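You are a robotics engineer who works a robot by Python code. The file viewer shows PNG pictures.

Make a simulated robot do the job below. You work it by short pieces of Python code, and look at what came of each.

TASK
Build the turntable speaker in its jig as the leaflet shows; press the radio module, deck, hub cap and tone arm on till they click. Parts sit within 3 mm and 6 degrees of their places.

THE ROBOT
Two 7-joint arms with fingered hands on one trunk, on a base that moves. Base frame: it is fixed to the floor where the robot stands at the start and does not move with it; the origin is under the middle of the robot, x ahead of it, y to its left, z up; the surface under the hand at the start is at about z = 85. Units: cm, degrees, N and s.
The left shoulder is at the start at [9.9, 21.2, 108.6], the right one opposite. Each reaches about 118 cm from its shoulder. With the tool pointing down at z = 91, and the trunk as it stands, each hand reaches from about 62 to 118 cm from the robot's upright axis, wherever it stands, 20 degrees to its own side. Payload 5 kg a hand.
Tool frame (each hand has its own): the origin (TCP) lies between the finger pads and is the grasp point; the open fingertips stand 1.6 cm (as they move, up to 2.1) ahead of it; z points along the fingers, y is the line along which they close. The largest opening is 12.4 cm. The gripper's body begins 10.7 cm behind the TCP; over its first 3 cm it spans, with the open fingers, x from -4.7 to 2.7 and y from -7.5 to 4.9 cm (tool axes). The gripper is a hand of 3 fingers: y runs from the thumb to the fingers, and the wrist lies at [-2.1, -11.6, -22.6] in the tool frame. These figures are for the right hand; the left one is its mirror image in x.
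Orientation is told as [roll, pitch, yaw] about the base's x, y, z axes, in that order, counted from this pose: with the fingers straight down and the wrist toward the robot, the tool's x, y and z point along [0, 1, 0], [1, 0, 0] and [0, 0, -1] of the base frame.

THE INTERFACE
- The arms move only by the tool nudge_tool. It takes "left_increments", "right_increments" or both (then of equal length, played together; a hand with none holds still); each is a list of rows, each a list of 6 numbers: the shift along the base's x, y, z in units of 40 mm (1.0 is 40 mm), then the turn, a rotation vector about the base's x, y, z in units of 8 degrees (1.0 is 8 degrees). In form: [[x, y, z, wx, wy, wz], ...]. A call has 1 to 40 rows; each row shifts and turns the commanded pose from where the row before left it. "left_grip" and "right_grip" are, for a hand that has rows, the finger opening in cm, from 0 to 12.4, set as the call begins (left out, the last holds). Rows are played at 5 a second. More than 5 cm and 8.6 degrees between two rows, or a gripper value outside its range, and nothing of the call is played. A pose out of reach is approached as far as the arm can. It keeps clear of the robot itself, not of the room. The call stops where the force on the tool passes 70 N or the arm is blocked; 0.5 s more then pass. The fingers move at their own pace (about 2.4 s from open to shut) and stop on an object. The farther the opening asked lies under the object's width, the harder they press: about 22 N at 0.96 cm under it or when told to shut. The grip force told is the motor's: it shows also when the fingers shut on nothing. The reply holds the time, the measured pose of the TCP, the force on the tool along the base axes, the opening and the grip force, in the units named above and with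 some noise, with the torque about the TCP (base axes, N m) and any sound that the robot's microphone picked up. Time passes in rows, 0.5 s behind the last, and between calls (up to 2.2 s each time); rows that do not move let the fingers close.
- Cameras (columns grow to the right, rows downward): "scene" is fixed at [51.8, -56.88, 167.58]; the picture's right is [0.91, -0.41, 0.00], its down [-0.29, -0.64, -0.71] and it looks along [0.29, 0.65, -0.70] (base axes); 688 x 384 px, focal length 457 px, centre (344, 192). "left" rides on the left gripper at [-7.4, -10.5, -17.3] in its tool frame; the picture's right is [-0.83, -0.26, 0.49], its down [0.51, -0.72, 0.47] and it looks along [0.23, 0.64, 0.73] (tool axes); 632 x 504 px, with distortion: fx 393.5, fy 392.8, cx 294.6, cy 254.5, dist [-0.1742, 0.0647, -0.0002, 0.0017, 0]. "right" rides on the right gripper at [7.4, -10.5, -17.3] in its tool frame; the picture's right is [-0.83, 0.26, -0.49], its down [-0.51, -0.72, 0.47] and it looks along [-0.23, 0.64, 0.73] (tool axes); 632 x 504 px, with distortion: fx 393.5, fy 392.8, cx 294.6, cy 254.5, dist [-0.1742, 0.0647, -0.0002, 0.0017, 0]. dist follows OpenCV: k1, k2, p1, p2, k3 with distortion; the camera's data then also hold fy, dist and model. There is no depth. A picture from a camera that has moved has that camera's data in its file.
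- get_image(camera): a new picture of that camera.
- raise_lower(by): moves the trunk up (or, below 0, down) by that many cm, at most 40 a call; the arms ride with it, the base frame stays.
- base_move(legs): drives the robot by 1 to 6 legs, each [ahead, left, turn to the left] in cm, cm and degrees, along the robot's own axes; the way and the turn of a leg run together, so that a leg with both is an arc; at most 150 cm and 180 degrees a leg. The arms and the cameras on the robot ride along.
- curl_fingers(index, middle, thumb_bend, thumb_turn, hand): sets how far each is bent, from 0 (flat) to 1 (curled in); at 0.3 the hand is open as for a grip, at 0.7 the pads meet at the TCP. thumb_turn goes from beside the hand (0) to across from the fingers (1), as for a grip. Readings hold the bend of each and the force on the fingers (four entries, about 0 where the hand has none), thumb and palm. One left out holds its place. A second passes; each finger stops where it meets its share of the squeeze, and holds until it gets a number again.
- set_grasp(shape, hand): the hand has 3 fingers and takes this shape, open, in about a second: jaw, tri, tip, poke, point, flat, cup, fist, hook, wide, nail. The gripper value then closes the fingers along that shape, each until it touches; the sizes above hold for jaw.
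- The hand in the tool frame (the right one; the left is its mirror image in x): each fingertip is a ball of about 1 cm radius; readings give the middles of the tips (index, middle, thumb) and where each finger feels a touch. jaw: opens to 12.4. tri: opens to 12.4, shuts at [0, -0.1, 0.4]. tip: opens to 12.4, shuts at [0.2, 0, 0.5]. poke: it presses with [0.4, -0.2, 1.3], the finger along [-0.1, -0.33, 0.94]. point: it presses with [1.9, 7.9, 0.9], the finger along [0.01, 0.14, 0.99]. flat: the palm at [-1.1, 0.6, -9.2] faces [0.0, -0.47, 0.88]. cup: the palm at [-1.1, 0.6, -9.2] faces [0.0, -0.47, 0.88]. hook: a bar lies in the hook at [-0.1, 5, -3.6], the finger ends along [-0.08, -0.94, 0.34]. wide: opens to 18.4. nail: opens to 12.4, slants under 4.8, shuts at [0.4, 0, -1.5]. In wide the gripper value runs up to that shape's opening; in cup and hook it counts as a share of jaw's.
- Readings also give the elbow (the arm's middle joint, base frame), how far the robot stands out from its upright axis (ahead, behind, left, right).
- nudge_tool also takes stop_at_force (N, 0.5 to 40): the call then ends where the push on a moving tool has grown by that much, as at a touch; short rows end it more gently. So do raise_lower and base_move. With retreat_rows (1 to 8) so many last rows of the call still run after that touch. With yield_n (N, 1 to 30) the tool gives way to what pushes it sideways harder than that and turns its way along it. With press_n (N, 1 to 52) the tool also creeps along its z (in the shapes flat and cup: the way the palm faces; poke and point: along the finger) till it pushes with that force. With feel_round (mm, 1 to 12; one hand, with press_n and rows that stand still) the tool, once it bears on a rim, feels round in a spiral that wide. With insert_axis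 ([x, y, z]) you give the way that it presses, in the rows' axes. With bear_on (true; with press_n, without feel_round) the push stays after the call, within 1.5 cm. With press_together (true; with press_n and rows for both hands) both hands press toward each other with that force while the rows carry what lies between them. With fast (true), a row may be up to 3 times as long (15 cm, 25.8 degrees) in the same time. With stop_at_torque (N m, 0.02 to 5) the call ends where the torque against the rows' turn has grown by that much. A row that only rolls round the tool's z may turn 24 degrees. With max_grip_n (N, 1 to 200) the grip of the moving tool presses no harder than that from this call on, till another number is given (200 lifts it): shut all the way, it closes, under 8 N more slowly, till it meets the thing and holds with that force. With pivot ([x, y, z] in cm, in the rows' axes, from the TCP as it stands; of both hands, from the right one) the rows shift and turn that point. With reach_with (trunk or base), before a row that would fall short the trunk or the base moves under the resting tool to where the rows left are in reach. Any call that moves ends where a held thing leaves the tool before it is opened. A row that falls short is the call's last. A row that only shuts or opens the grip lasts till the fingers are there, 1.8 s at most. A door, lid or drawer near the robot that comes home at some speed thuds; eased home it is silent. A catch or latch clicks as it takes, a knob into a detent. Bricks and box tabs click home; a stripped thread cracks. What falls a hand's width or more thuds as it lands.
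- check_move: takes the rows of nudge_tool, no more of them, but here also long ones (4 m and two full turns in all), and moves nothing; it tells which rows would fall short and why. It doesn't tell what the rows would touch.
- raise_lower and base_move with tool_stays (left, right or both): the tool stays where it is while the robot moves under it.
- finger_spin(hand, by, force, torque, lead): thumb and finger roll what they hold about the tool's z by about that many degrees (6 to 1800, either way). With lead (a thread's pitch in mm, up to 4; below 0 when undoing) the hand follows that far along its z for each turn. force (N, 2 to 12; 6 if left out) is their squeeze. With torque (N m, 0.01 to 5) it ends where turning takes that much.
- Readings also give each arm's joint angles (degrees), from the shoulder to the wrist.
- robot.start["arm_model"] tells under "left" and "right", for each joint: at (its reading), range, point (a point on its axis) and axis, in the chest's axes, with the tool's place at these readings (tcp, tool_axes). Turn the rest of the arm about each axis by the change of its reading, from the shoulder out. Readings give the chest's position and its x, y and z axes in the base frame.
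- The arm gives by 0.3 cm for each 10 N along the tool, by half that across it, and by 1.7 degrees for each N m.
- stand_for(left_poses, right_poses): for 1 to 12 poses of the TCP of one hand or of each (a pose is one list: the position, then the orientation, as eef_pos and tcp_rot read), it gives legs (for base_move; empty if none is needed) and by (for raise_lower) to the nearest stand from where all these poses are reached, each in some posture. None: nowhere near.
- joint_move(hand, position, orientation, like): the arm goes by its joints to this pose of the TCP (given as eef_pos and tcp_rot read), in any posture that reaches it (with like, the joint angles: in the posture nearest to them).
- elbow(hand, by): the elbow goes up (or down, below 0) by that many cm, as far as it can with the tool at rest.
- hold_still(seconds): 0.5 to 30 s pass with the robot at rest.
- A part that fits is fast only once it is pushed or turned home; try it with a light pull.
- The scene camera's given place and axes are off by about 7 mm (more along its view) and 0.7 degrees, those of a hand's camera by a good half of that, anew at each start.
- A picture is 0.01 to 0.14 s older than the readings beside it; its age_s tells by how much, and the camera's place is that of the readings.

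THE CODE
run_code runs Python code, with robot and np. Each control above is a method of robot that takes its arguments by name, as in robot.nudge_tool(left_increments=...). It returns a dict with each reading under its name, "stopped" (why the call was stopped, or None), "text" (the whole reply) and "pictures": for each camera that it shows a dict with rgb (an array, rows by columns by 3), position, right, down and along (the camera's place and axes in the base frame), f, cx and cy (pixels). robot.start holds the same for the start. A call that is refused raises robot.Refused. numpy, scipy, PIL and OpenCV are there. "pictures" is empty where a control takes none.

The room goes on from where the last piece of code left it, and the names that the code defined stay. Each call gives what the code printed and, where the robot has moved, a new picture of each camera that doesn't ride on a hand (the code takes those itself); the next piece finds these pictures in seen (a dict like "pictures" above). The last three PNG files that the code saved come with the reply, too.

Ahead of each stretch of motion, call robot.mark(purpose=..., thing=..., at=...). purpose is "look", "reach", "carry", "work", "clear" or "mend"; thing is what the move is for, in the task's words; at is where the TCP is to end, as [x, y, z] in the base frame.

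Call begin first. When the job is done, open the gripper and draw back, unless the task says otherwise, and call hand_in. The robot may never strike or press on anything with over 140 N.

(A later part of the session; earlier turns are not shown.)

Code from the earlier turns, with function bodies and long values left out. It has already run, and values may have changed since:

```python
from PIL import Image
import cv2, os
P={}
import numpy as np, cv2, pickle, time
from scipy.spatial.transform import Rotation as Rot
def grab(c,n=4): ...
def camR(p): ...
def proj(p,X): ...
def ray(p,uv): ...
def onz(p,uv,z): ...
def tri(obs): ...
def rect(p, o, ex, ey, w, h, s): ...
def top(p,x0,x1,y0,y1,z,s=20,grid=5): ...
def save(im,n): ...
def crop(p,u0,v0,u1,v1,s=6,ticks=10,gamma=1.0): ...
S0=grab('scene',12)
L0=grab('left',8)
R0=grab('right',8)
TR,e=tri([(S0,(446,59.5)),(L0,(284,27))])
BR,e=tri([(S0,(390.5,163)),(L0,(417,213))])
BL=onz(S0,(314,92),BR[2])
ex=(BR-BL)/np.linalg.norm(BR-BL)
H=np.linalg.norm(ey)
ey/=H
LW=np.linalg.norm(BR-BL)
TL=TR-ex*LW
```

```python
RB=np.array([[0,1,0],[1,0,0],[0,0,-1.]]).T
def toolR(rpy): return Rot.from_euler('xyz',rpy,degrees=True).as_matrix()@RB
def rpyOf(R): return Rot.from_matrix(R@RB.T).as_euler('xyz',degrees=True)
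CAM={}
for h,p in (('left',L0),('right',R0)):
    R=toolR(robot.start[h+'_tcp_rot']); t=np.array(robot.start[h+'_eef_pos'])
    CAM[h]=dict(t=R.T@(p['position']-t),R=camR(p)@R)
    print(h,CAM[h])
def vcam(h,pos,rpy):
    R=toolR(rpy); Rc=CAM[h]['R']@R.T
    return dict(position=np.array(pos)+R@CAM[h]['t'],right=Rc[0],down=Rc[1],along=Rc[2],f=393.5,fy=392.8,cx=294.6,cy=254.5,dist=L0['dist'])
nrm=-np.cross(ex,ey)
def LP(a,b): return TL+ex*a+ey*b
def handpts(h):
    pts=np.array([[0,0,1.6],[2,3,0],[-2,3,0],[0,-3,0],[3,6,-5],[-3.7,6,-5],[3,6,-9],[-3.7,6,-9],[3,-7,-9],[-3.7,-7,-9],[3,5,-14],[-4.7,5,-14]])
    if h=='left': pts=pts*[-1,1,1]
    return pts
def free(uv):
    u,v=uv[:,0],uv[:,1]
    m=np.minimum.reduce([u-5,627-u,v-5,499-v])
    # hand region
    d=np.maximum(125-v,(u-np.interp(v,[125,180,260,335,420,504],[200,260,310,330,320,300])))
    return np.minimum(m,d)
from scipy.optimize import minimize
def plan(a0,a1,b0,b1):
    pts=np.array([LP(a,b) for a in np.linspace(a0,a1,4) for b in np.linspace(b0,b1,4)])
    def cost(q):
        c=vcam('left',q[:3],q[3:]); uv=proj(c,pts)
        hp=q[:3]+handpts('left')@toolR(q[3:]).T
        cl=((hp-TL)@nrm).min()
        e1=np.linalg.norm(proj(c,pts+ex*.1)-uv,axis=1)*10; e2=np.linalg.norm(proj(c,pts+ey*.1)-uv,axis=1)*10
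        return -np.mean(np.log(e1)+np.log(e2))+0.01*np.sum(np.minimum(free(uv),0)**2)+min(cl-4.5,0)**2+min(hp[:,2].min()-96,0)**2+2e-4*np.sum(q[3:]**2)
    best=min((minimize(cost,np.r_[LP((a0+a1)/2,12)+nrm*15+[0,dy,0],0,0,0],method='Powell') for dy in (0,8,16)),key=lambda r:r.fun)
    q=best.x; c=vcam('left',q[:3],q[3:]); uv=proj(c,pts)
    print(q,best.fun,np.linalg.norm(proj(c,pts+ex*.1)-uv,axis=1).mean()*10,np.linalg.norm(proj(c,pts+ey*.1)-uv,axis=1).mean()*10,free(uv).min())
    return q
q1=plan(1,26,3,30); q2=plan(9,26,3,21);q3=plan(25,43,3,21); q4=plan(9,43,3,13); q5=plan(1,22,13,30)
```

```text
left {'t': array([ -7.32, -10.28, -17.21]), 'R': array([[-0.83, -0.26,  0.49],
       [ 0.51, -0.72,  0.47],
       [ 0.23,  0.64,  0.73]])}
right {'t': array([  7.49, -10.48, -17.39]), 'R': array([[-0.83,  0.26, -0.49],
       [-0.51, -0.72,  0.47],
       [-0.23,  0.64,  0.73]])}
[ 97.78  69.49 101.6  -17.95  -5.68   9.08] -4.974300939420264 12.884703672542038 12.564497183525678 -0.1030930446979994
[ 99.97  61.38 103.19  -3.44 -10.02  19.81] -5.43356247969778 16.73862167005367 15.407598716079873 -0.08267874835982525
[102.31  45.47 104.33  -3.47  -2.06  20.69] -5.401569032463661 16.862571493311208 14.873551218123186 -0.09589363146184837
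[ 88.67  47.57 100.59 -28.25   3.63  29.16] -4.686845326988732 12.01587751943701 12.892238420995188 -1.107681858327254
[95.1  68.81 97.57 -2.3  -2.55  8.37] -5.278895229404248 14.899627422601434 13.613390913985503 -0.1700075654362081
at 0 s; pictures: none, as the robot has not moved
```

```python
from scipy.spatial.transform import Slerp
ST=dict(robot.start)
CMD={h:[np.array(ST[h+'_eef_pos'],float),toolR(ST[h+'_tcp_rot'])] for h in ('left','right')}
LOG=[]
def upd(r):
    global ST
    ST={k:v for k,v in r.items() if k!='pictures'}
    LOG.append(ST)
    return r
def pose(h): return np.array(ST[h+'_eef_pos'],float),toolR(ST[h+'_tcp_rot'])
def show(h,r=None):
    r=r or ST
    print('t',r['t'],h,'pos',r[h+'_eef_pos'],'rot',r[h+'_tcp_rot'],'F',r[h+'_wrist_force'],'T',r[h+'_ft_torque'],'w',r[h+'_width'],'g',r[h+'_grasp_force'],'stop',r['stopped'])
    extra=[l for l in r['text'].split('\n') if not (l.startswith('left_') or l.startswith('right_') or l.startswith('t:') or l.startswith('trunk') or l.startswith('robot x') or l.startswith('stands') or l.startswith('chest'))]
    if extra: print('   ',' | '.join(extra))
def path(p0,R0_,wps,v=3.2,w=7.0,n=None,rnd=2.0,ease=True):
    # wps: list of (pos,rpy or matrix or None); returns rows
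    Ps=[np.array(p0,float)];Rs=[R0_]
    for p,r in wps:
        Ps.append(np.array(p,float)); Rs.append(Rs[-1] if r is None else (np.array(r) if np.ndim(r)==2 else toolR(r)))
    L=[max(np.linalg.norm(Ps[i+1]-Ps[i])/v,np.degrees(Rot.from_matrix(Rs[i+1]@Rs[i].T).magnitude())/w,1e-3) for i in range(len(Ps)-1)]
    s=np.r_[0,np.cumsum(L)]; T=s[-1]
    sl=Slerp(s,Rot.from_matrix(np.array(Rs)))
    N=n or int(np.ceil(T+(2 if ease and T>1 else 0)))
    N=max(N,1)
    wt=np.ones(N)
    if ease and N>=4: wt[0]=wt[-1]=0.3; wt[1]=wt[-2]=0.7
    u=np.r_[0,np.cumsum(wt)]/wt.sum()*T; u[-1]=T
    Pa=np.array(Ps)
    f=lambda t:np.array([np.interp(t,s,Pa[:,k]) for k in range(3)])
    pp=[]
    for t in u:
        hw=min(rnd/v,t,T-t)
        pp.append(np.mean([f(t+d) for d in np.linspace(-hw,hw,7)],0))
    rr=sl(np.clip(u,0,T))
    rows=[np.r_[(pp[i+1]-pp[i])/4,np.degrees((rr[i+1]*rr[i].inv()).as_rotvec())/8].tolist() for i in range(N)]
    return rows,Ps[-1],Rs[-1]
def go(h,wps,grip=None,v=3.2,w=7.0,hold=0,check=False,n=None,rnd=2.0,ease=True,quiet=False,**kw):
    rows,p1,R1=path(CMD[h][0],CMD[h][1],wps,v,w,n,rnd,ease)
    rows+= [[0]*6]*hold
    if check:
        print(robot.check_move(**{h+'_increments':rows})['text']); return
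    a={h+'_increments':rows}
    if grip is not None: a[h+'_grip']=grip
    r=upd(robot.nudge_tool(**a,**kw))
    if r['stopped'] or 'press_n' in kw or 'yield_n' in kw: CMD[h]=list(pose(h))
    else: CMD[h]=[p1,R1]
    if not quiet: show(h)
    return r
qa=plan(1,25.5,3,29)
go('left',[(qa[:3],qa[3:])],check=True)
```

```text
[ 91.31  63.71 108.6    1.99  -9.1   15.49] -4.740159750515355 11.633746445609523 10.71842302281019 -0.3522974447385536
every row is in reach
left fingertips at the last pose, as now bent (base frame): [[98.4, 64.7, 109.2], [97.7, 67.1, 109.2], [84.5, 61.8, 107.2]]
at 0 s; pictures: scene
```

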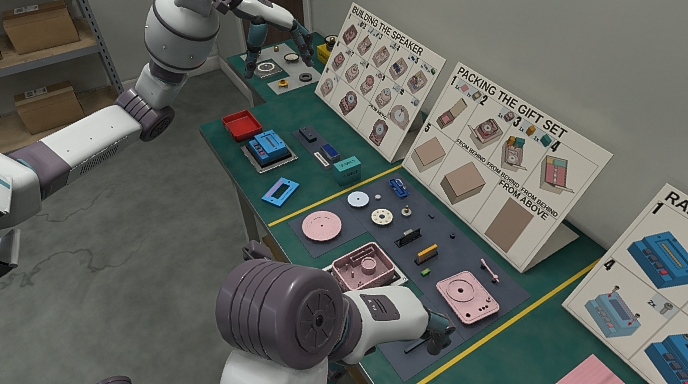

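```python
qa=np.array([97,64.5,102.5,-5,-6,16.])
c=vcam('left',qa[:3],qa[3:])
for b in (3,12,21,30): print(proj(c,np.array([LP(a,b) for a in (1,9,17,26)])).round().tolist(), free(proj(c,np.array([LP(a,b) for a in (1,9,17,26)]))))
print(((qa[:3]+handpts('left')@toolR(qa[3:]).T-TL)@nrm))
robot.mark(purpose='look',thing='leaflet',at=qa[:3].tolist())
go('left',[(qa[:3],qa[3:])],grip=0.6,hold=1)
L1=grab('left',10)
save(crop(L1,0,0,632,504,2,50),'a.png')
save(rect(L1,TL,ex,ey,28,H+1,45),'b.png')
```

```text
[[197.0, 135.0], [300.0, 81.0], [417.0, 24.0], [567.0, -48.0]] [ -9.88  75.74  19.34 -53.13]
[[254.0, 247.0], [355.0, 205.0], [468.0, 158.0], [602.0, 104.0]] [-47.57  79.8  153.41  24.81]
[[305.0, 345.0], [401.0, 313.0], [505.0, 276.0], [630.0, 230.0]] [-23.62  76.9  121.67  -2.55]
[[348.0, 424.0], [436.0, 400.0], [532.0, 371.0], [649.0, 334.0]] [ 28.75  98.88  95.06 -21.57]
[ 7.96  6.33  6.65 11.32  6.77  7.32  9.12  9.67 19.58 20.13 12.87 13.5 ]
t 3.4 left pos [97.14, 64.48, 102.48] rot [-5.0, -6.2, 15.8] F [0.9, 0.3, -0.3] T [0.01, -0.02, 0.01] w 0.67 g 0.1 stop None
    left joints allow a turn about the tool's z of: [40.0, -80.0]
at 3 s; pictures: scene, a.png, b.png
```

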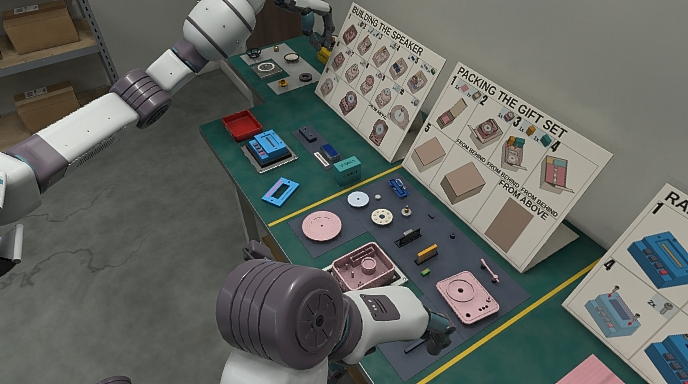

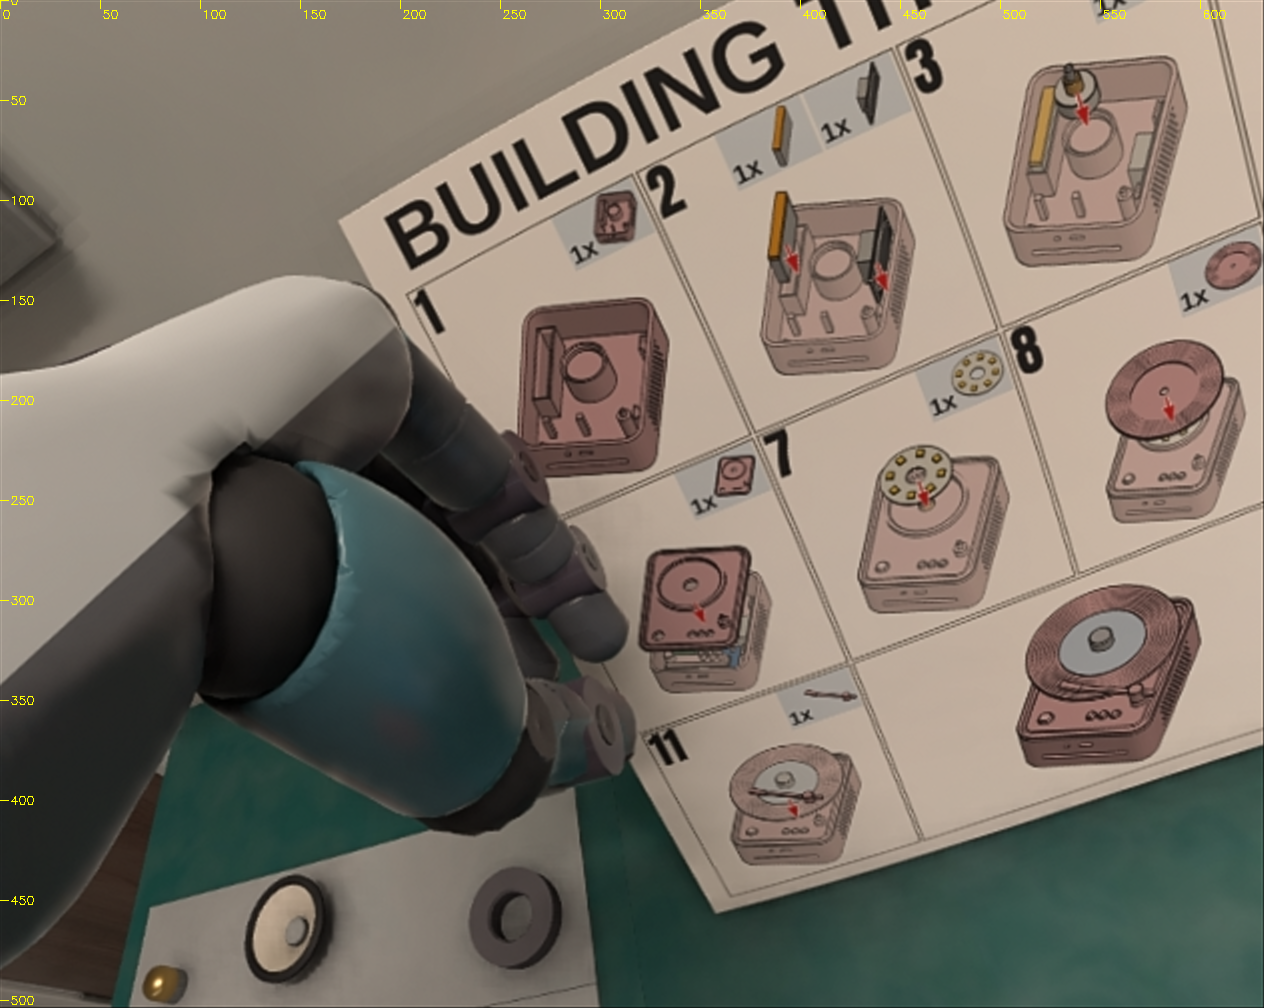

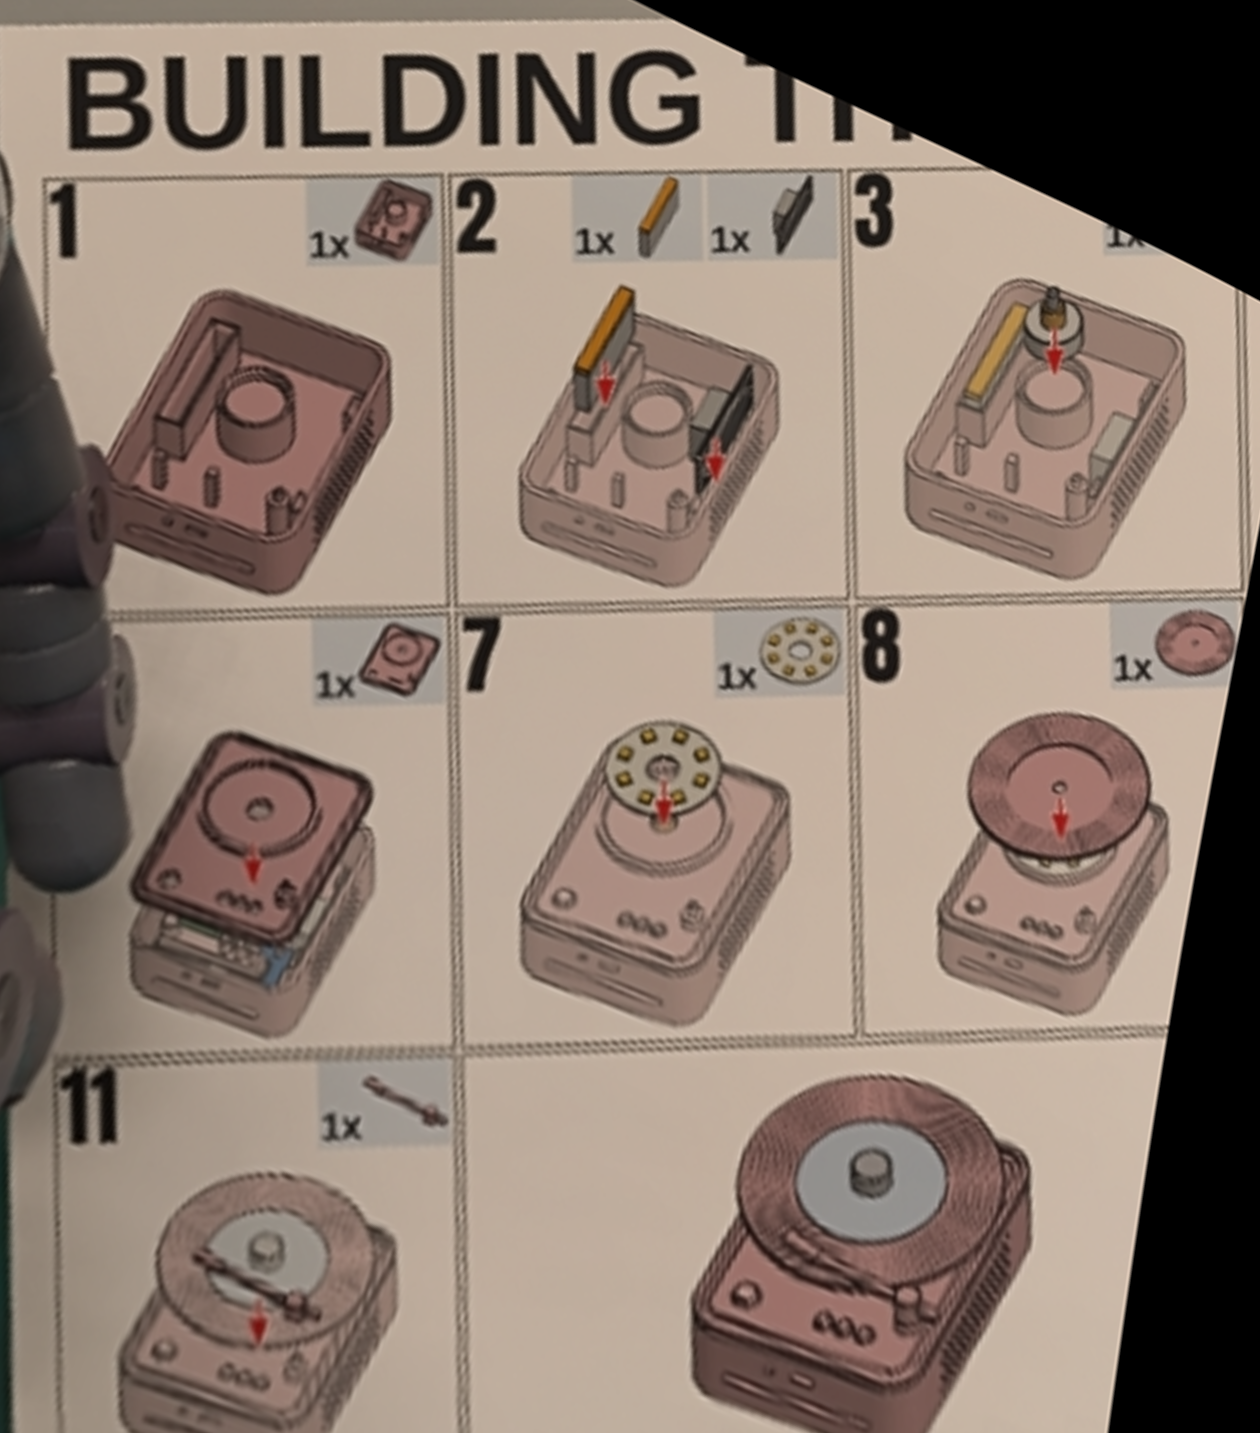

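```python
save(rect(L1,LP(1.5,5.5),ex,ey,25.5,8.5,70),'a.png')
save(rect(L1,LP(1.5,23),ex,ey,23,11,70),'b.png')
qb=np.array([102.5,44.5,102.0,-3.5,-3,19.])
c=vcam('left',qb[:3],qb[3:])
for b in (4,13,22,31): print(proj(c,np.array([LP(a,b) for a in (26,34,43)])).round().tolist(), free(proj(c,np.array([LP(a,b) for a in (26,34,43)]))))
print(((qb[:3]+handpts('left')@toolR(qb[3:]).T-TL)@nrm))
```

```text
[[257.0, 128.0], [387.0, 66.0], [558.0, -10.0]] [ 54.24  61.46 -15.02]
[[320.0, 258.0], [441.0, 214.0], [594.0, 159.0]] [ 10.93 160.15  32.58]
[[369.0, 362.0], [479.0, 332.0], [616.0, 291.0]] [ 42.27 147.67  10.64]
[[406.0, 442.0], [505.0, 420.0], [630.0, 391.0]] [57.44 78.93 -2.98]
[ 5.23  3.33  3.91  8.58  3.44  4.41  5.62  6.59 16.35 17.32  9.17 10.28]
at 3 s; pictures: a.png, b.png
```

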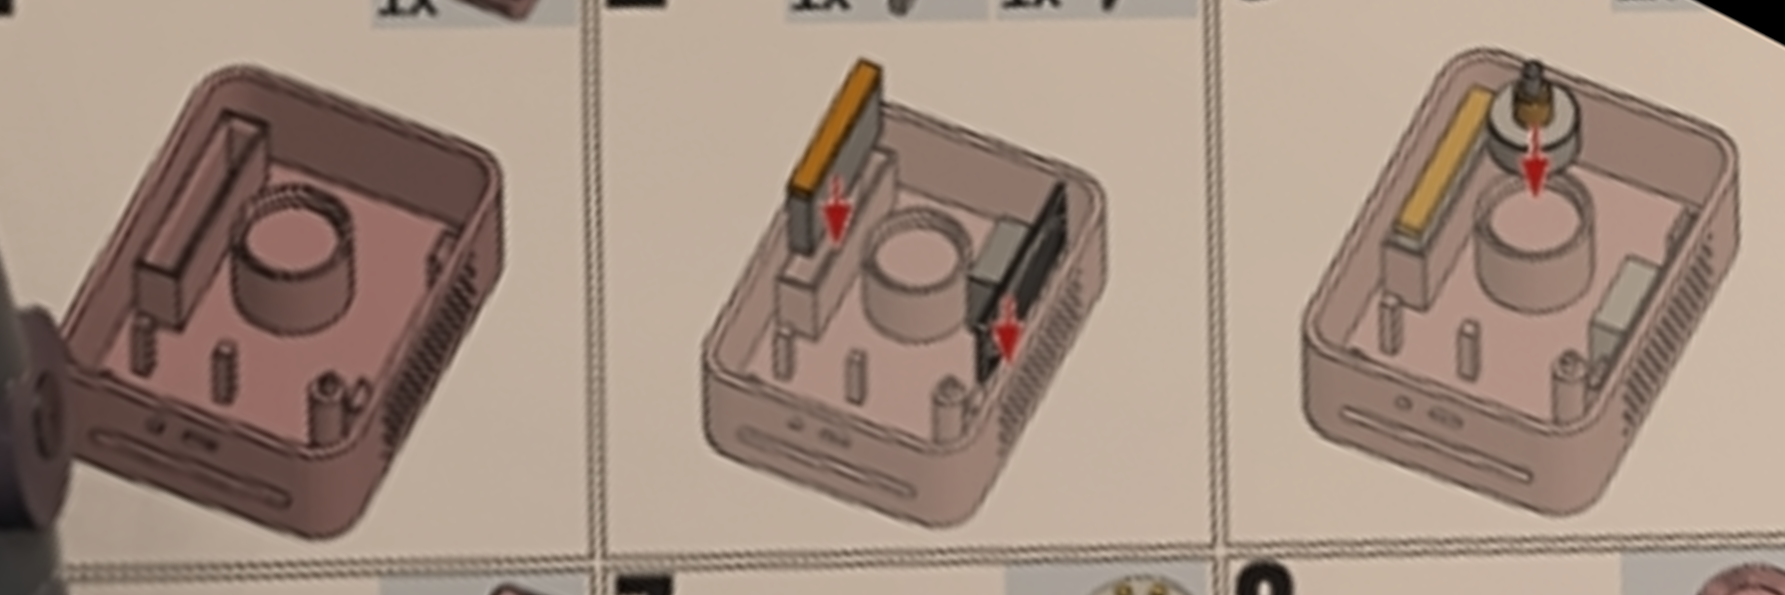

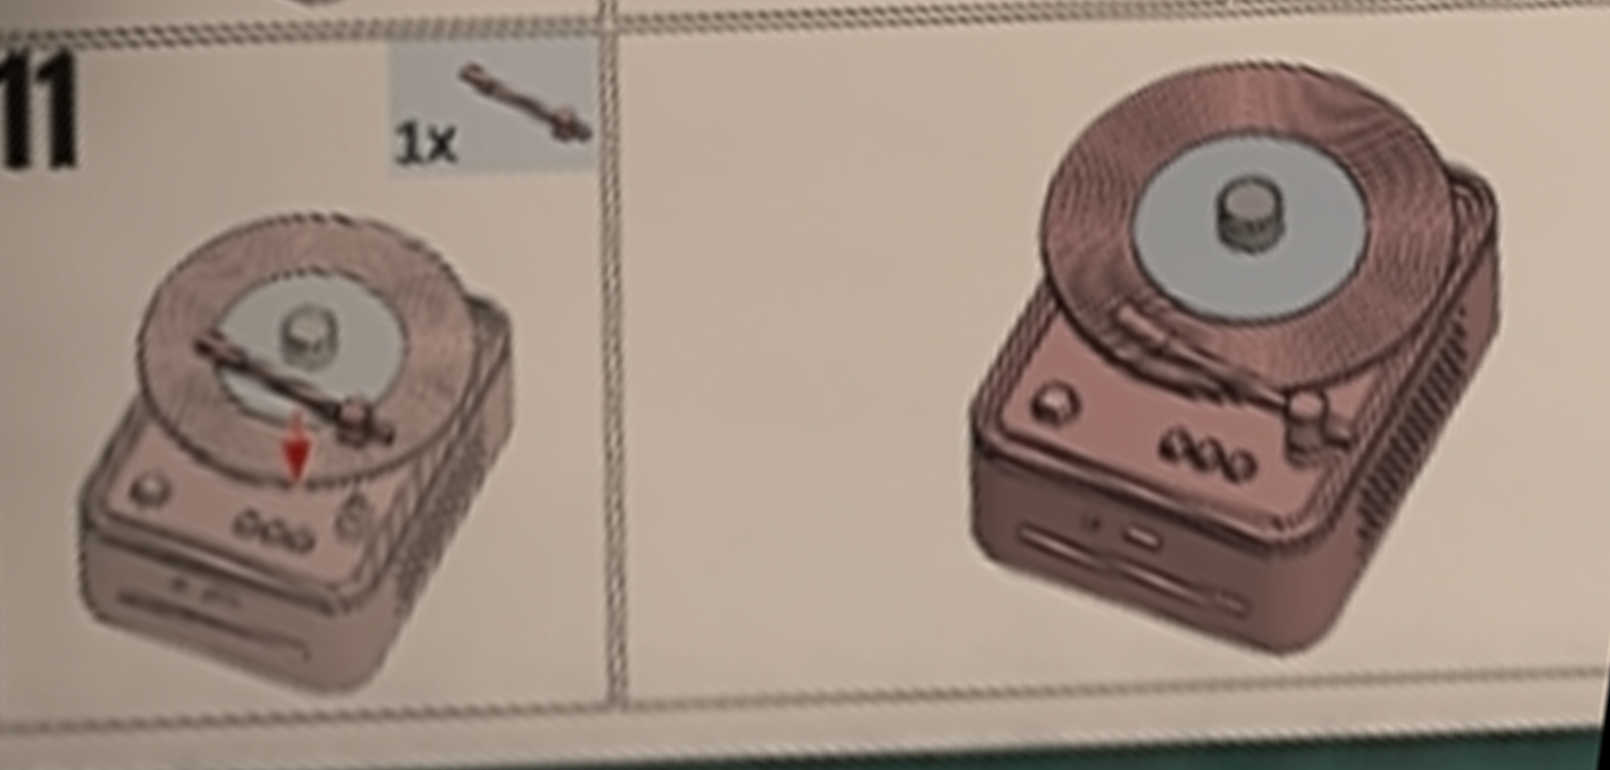

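```python
TLm,e=tri([(S0,(353,2)),(L1,(169.5,110))]); print(TLm,e,(TLm-TL)@nrm)
BLm,e=tri([(S0,(314,92)),(L1,(358,456))]); print(BLm,e,(BLm-TL)@nrm)
qb=np.array([101.5,43.5,102.5,-3.5,-3,19.])
robot.mark(purpose='look',thing='leaflet',at=qb[:3].tolist())
go('left',[(qb[:3],qb[3:])],hold=1)
L2=grab('left',10)
save(crop(L2,0,0,632,504,2,50),'a.png')
save(rect(L2,LP(25.5,3),ex,ey,18.5,11,95),'b.png')
save(rect(L2,LP(25.5,13),ex,ey,18.5,20,65),'c.png')
```

```text
[111.87  70.47 111.  ] [array([0. , 0.4]), array([-1.3, -1. ])] -0.42461209726923405
[95.11 66.17 85.87] [array([-2.8,  0.6]), array([  1.7, -11.5])] 2.1784145570507842
t 5.8 left pos [101.61, 43.57, 102.4] rot [-3.5, -3.1, 18.9] F [0.7, 0.4, 0.0] T [0.04, 0.01, -0.02] w 0.67 g 0.1 stop None
    left joints allow a turn about the tool's z of: [60.0, -80.0]
at 6 s; pictures: scene, a.png, b.png, c.png
```

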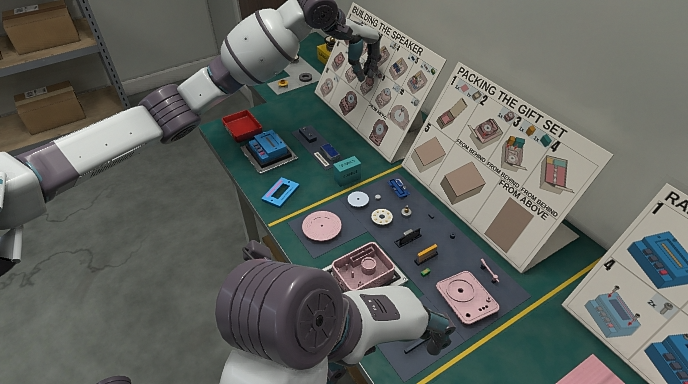

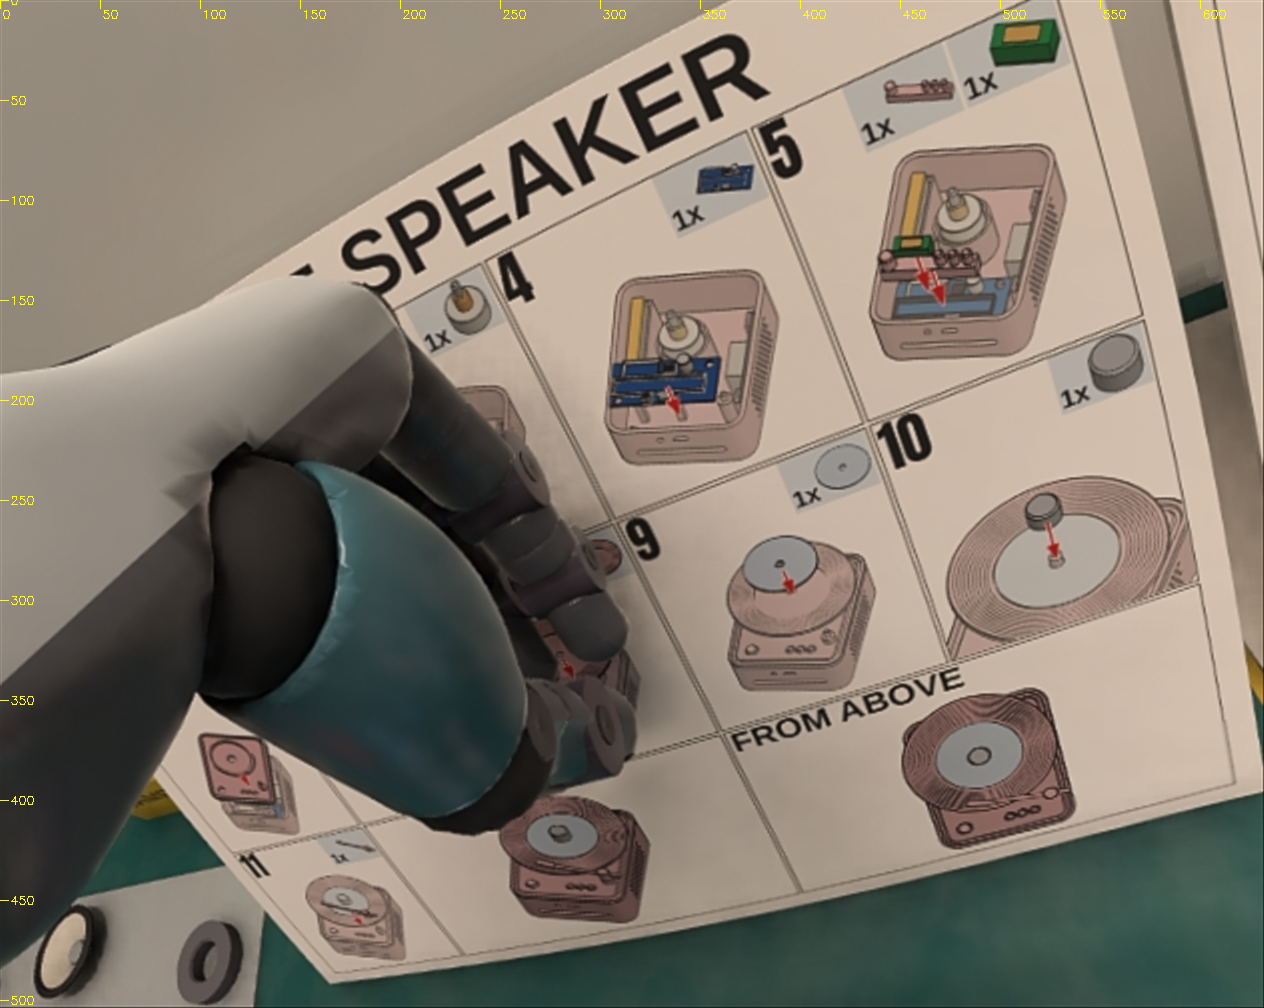

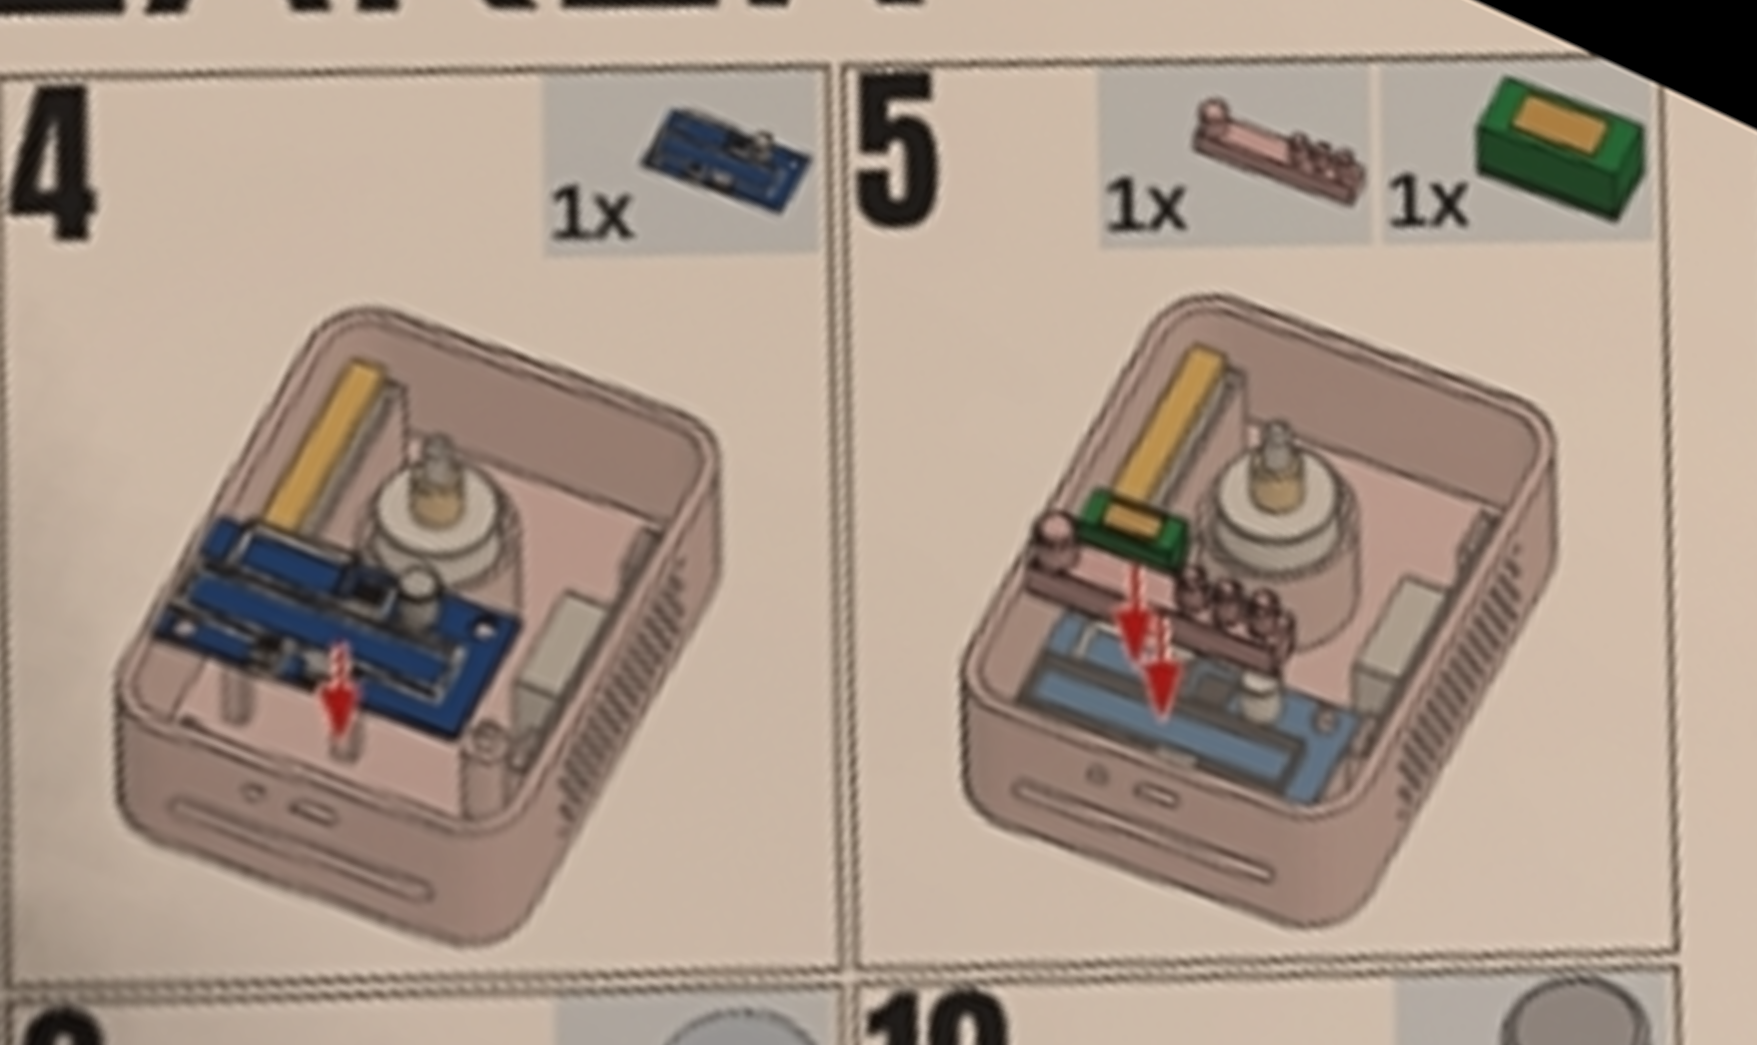

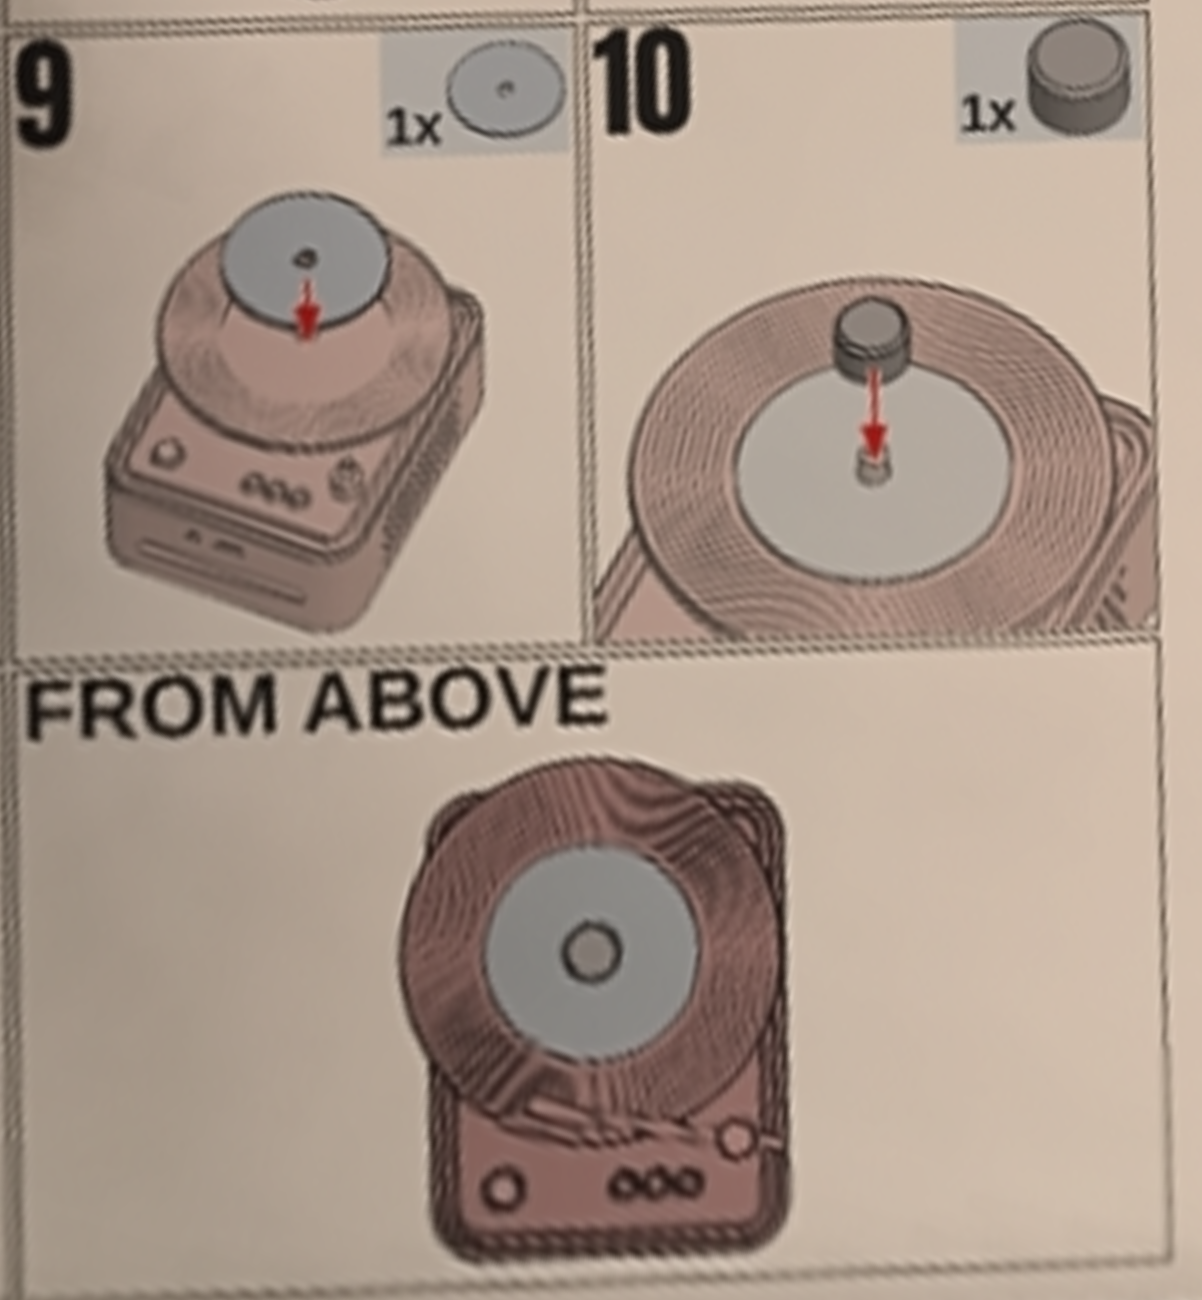

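```python
for i in range(4):
    r=robot.get_image(camera='left'); p=r['pictures']['left']
    print(repr(p['position'].tolist()),p['right'].tolist(),p['down'].tolist(),p['along'].tolist(),p['age_s'])
print(r['text'],r['taken'])
print(ST['text'])
for h,p in (('left',L1),('left',L2)):
    pass
for p,s in ((L0,robot.start),(L1,LOG[0]),(L2,LOG[1])):
    R=toolR(s['left_tcp_rot']); t=np.array(s['left_eef_pos'])
    print(R.T@(p['position']-t), np.round(camR(p)@R,4).tolist())
R=toolR(robot.start['right_tcp_rot']); print(np.round(camR(R0)@R,4).tolist())
print(os.listdir('.'))
save(rect(L2,LP(31,23.5),ex,ey,8,10,130),'c.png')
```

```text
[92.84, 33.96, 119.62] [0.0526, -0.8892, -0.4544] [-0.8104, 0.2279, -0.5398] [0.5836, 0.3966, -0.7086] 0.105
[92.84, 33.96, 119.62] [0.0526, -0.8892, -0.4544] [-0.8104, 0.2279, -0.5398] [0.5836, 0.3966, -0.7086] 0.105
[92.84, 33.96, 119.62] [0.0526, -0.8892, -0.4544] [-0.8104, 0.2279, -0.5398] [0.5836, 0.3966, -0.7086] 0.105
[92.84, 33.96, 119.62] [0.0526, -0.8892, -0.4544] [-0.8104, 0.2279, -0.5398] [0.5836, 0.3966, -0.7086] 0.105
taken 
t: 5.8
left_eef_pos: [101.61, 43.57, 102.4]
left_tcp_rot: [-3.5, -3.1, 18.9]
left_wrist_force: [0.7, 0.4, 0.0]
left_ft_torque: [0.04, 0.01, -0.02]
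left_width: 0.67
left_grasp_force: 0.1
left_shape: jaw
left_bend: [0.68, 0.68, 0.68, 1.0]
left_finger forces: [0.0, 0.0, 0.0, 0.1, 0.0, 0.0]
left_fingertips: [[-0.79, 1.29, 0.48], [1.44, 1.33, 0.58], [-0.02, -1.38, 0.35]]
left_joint angles: [112.7, 34.8, -35.9, 61.3, 37.4, -84.9, 26.2]
left_elbow: [50.11, 46.96, 102.28]
right_eef_pos: [66.73, -33.1, 110.14]
right_tcp_rot: [0.0, 0.0, 0.0]
right_wrist_force: [-0.4, -0.4, -0.2]
right_ft_torque: [-0.01, -0.01, -0.05]
right_width: 12.37
right_grasp_force: 0.1
right_shape: jaw
right_bend: [0.3, 0.3, 0.3, 0.97]
right_finger forces: [0.0, 0.0, 0.0, 0.0, 0.0, 0.0]
right_fingertips: [[0.94, 7.1, 0.39], [-1.6, 7.14, 0.57], [-0.03, -7.29, 0.23]]
right_joint angles: [106.6, 59.7, -31.5, 118.8, -109.7, 106.7, -137.5]
right_elbow: [35.23, -61.5, 103.31]
left joints allow a turn about the tool's z of: [60.0, -80.0]
trunk travel left (down, up): [-27.5, 28.8]
robot x, y, heading: [-0.05, 0.12, 0.2]
stands out: [107.2, 29.7, 56.0, 71.2]
chest position: [8.23, -0.09, 110.07]
chest axes: [[0.8086, 0.0, -0.5884], [0.0, 1.0, -0.0001], [0.5884, 0.0001, 0.8086]]
[ -7.32 -10.28 -17.21] [[-0.8302, -0.2635, 0.4913], [0.5081, -0.7202, 0.4723], [0.2294, 0.6417, 0.7318]]
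[ -7.32 -10.55 -17.26] [[-0.8299, -0.2623, 0.4923], [0.5074, -0.7216, 0.4709], [0.2317, 0.6407, 0.732]]
[ -7.33 -10.46 -17.4 ] [[-0.8298, -0.2625, 0.4924], [0.5078, -0.721, 0.4714], [0.2313, 0.6413, 0.7316]]
[[-0.8296, 0.2604, -0.494], [-0.507, -0.7219, 0.4709], [-0.234, 0.6411, 0.7309]]
['now.json', '.link', '.new', 'a.png', '.mark', 'c.png', 'scene.png', '.shown', 'printed.txt', 'left.png', 'pics', 'b.png', 'right.png']
at 6 s; pictures: c.png
```

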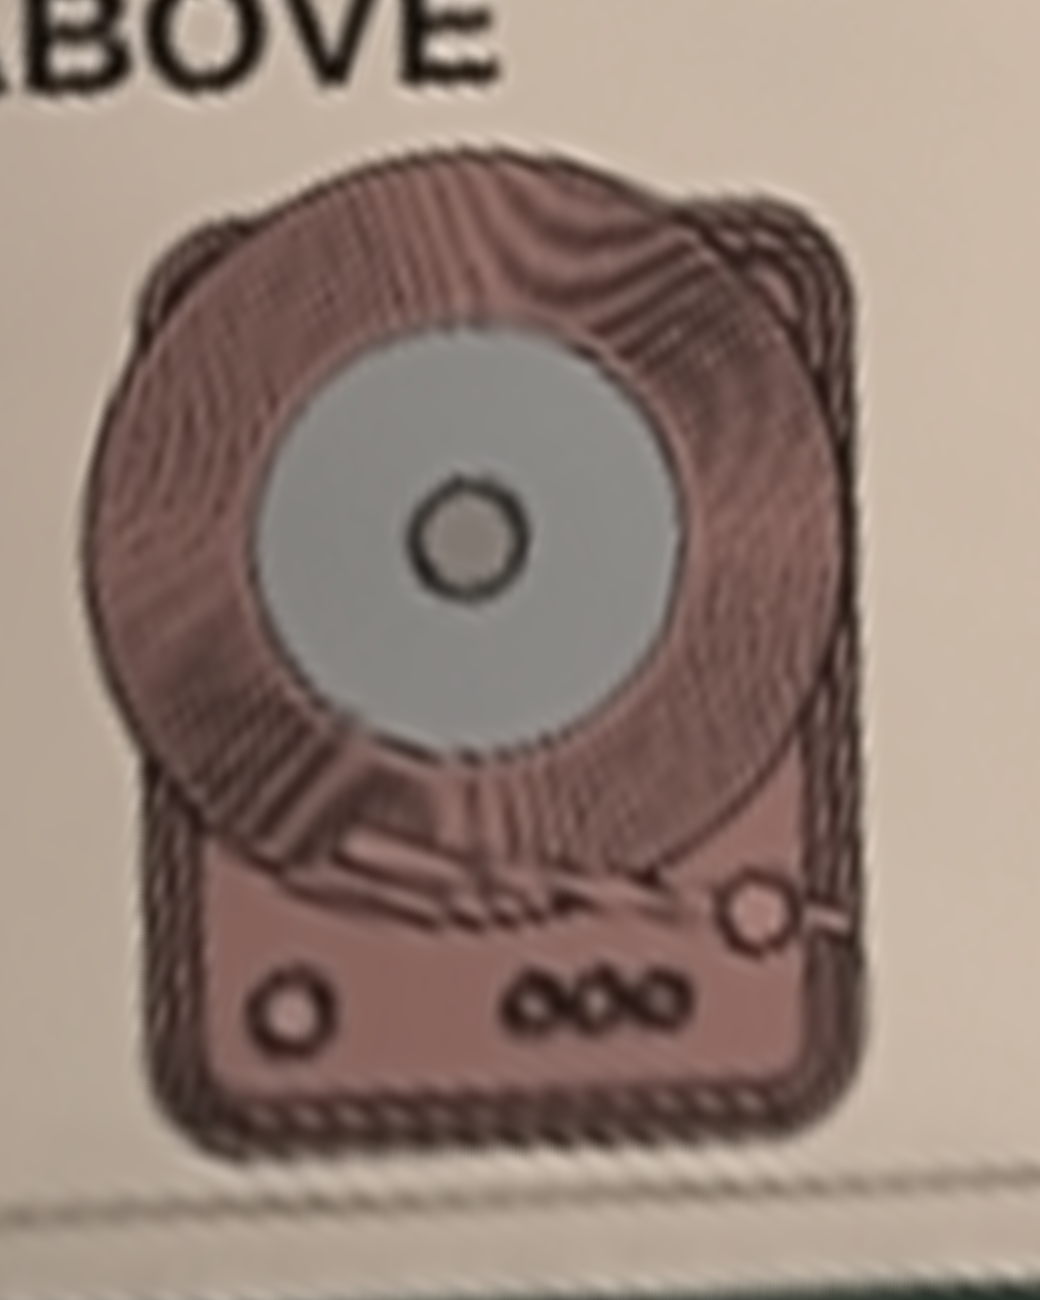

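```python
KP=dict(caseNL=(73.5,0,89.5),caseNR=(73,-9,89.5),caseFL=(85,1,89.5),caseFR=(85.5,-8,89.5),batt=(93.5,-6.5,87),spk=(92.5,-0.3,87),motor=(95.8,6.5,87),board=(98.5,15,86),cap=(92.5,14.5,86),led=(90.5,8,86),label=(87.5,16,86),plat=(76,11,86),radio=(91,-10,86),strip=(81,-21,86),deck=(95,-19,86),arm=(103,-16,87))
def vis(h,pos,rpy):
    c=vcam(h,pos,rpy); print(h,pos,rpy,'cam',c['position'])
    out=[]
    for k,X in KP.items():
        uv=proj(c,np.array([X]))
        if h=='right': f=min(free(np.c_[589-uv[:,0],uv[:,1]])[0],uv[0,0]-5) if uv[0,0]<589 else -1
        else: f=free(uv)[0]
        if f>0: out.append('%s(%d,%d|%.0f)'%(k,uv[0,0],uv[0,1],np.linalg.norm(np.array(X)-c['position'])))
    print('   ',' '.join(out))
vis('left',(96,25,98),(0,0,0)); vis('left',(94,24,98),(0,10,0))
vis('left',(86,8,97),(0,0,-10));vis('left',(86,8,97),(0,10,-10));vis('left',(87,6,96),(0,15,-15));vis('left',(84,10,96),(0,10,-30))
vis('right',(84,-18,100),(0,0,40));vis('right',(88,-14,98),(0,0,60));vis('right',(90,-10,96),(0,0,90));vis('right',(86,-24,98),(0,0,20))
for yaw in (97,-83):
    go('right',[((93.5,-6.5,92),(0,0,yaw/2)),((93.5,-6.5,88),(0,0,yaw))],check=True,v=6,w=12)
for yaw in (97,-83):
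    go('left',[((93.5,0,92),(0,0,yaw/2)),((93.5,0,88),(0,0,yaw))],check=True,v=6,w=12)
```

```text
left (96, 25, 98) (0, 0, 0) cam [ 85.72  17.68 115.21]
    motor(594,260|32) board(468,296|32) cap(518,361|30) label(541,442|29)
left (94, 24, 98) (0, 10, 0) cam [ 86.86  16.68 116.73]
    motor(546,225|33) board(429,259|33) cap(475,320|31) led(571,299|32) label(493,392|31)
left (86, 8, 97) (0, 0, -10) cam [ 74.6    2.57 114.21]
    caseNL(594,474|25) caseFL(435,319|27) caseFR(537,228|29) batt(449,199|34) spk(397,253|33) led(334,337|33) radio(504,196|35) deck(547,109|41) arm(458,89|43)
left (86, 8, 97) (0, 10, -10) cam [ 77.7    2.03 115.73]
    caseNL(570,446|27) caseFL(426,302|27) caseFR(525,211|29) batt(434,173|34) spk(383,230|32) radio(489,170|35) deck(532,78|40) arm(442,52|42)
left (87, 6, 96) (0, 15, -15) cam [ 79.81   0.35 115.28]
    caseNL(557,451|27) caseFL(402,316|26) caseFR(496,213|28) batt(400,176|32) spk(352,239|31) radio(456,168|33) deck(492,68|38) arm(398,45|40)
left (84, 10, 96) (0, 10, -30) cam [ 74.16   7.23 114.73]
    caseNL(562,303|26) caseFL(390,235|28) caseFR(446,133|32) batt(360,138|36) spk(331,198|34) plat(433,436|29) radio(406,122|37) strip(574,52|41) deck(415,43|44) arm(334,46|46)
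right (84, -18, 100) (0, 0, 40) cam [ 71.16 -19.   117.39]
    caseNL(9,205|34) caseNR(35,318|30) caseFL(148,175|37) caseFR(192,260|33) batt(249,240|40) spk(216,192|42) motor(216,140|47) board(205,95|54) cap(163,97|51) led(167,139|46) label(118,88|50) plat(15,126|44) radio(240,281|38) strip(199,439|33)
right (88, -14, 98) (0, 0, 60) cam [ 76.27 -19.33 115.39]
    caseNL(32,184|32) caseNR(6,301|28) caseFL(184,195|34) caseFR(198,294|30) spk(254,232|38) motor(272,182|43) board(277,137|50) cap(233,129|48) led(222,168|43) label(191,110|47) plat(78,119|42) radio(250,333|34) strip(137,496|30)
right (90, -10, 96) (0, 0, 90) cam [ 82.51 -20.48 113.39]
    caseNL(111,148|33) caseNR(27,224|28) caseFL(243,217|32) caseFR(204,310|27) led(299,219|40) label(295,159|46) plat(189,125|42) radio(244,383|31) strip(25,479|27)
right (86, -24, 98) (0, 0, 20) cam [ 73.59 -20.55 115.39]
    caseFL(7,133|36) caseFR(85,214|31) batt(148,178|37) spk(96,135|40) motor(83,79|45) board(57,30|52) led(23,90|44) radio(149,224|36) strip(149,401|30) deck(248,275|36) arm(279,208|41)
right hand would fall short: row 8, 9, 10, 11, 12, 13, 14 (row 8: joint 7 at its end (1 is at the shoulder); short by 4.1 cm and 5.0 degrees; another posture of the arm reaches the last pose; with reach_with the robot looks for a place from which the rows are in reach)
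right fingertips at the last pose, as now bent (base frame): [[91.8, 0.5, 87.6], [94.2, 0.9, 87.5], [94.4, -13.6, 87.8]]
every row is in reach
right fingertips at the last pose, as now bent (base frame): [[95.3, -13.4, 87.6], [92.8, -13.8, 87.5], [92.7, 0.7, 87.7]]
every row is in reach
left fingertips at the last pose, as now bent (base frame): [[94.2, 1.4, 87.4], [91.9, 1.1, 87.4], [93.8, -1.4, 87.5]]
every row is in reach
left fingertips at the last pose, as now bent (base frame): [[92.9, -1.3, 87.4], [95.2, -1.1, 87.4], [93.4, 1.4, 87.6]]
at 6 s; pictures: scene
```

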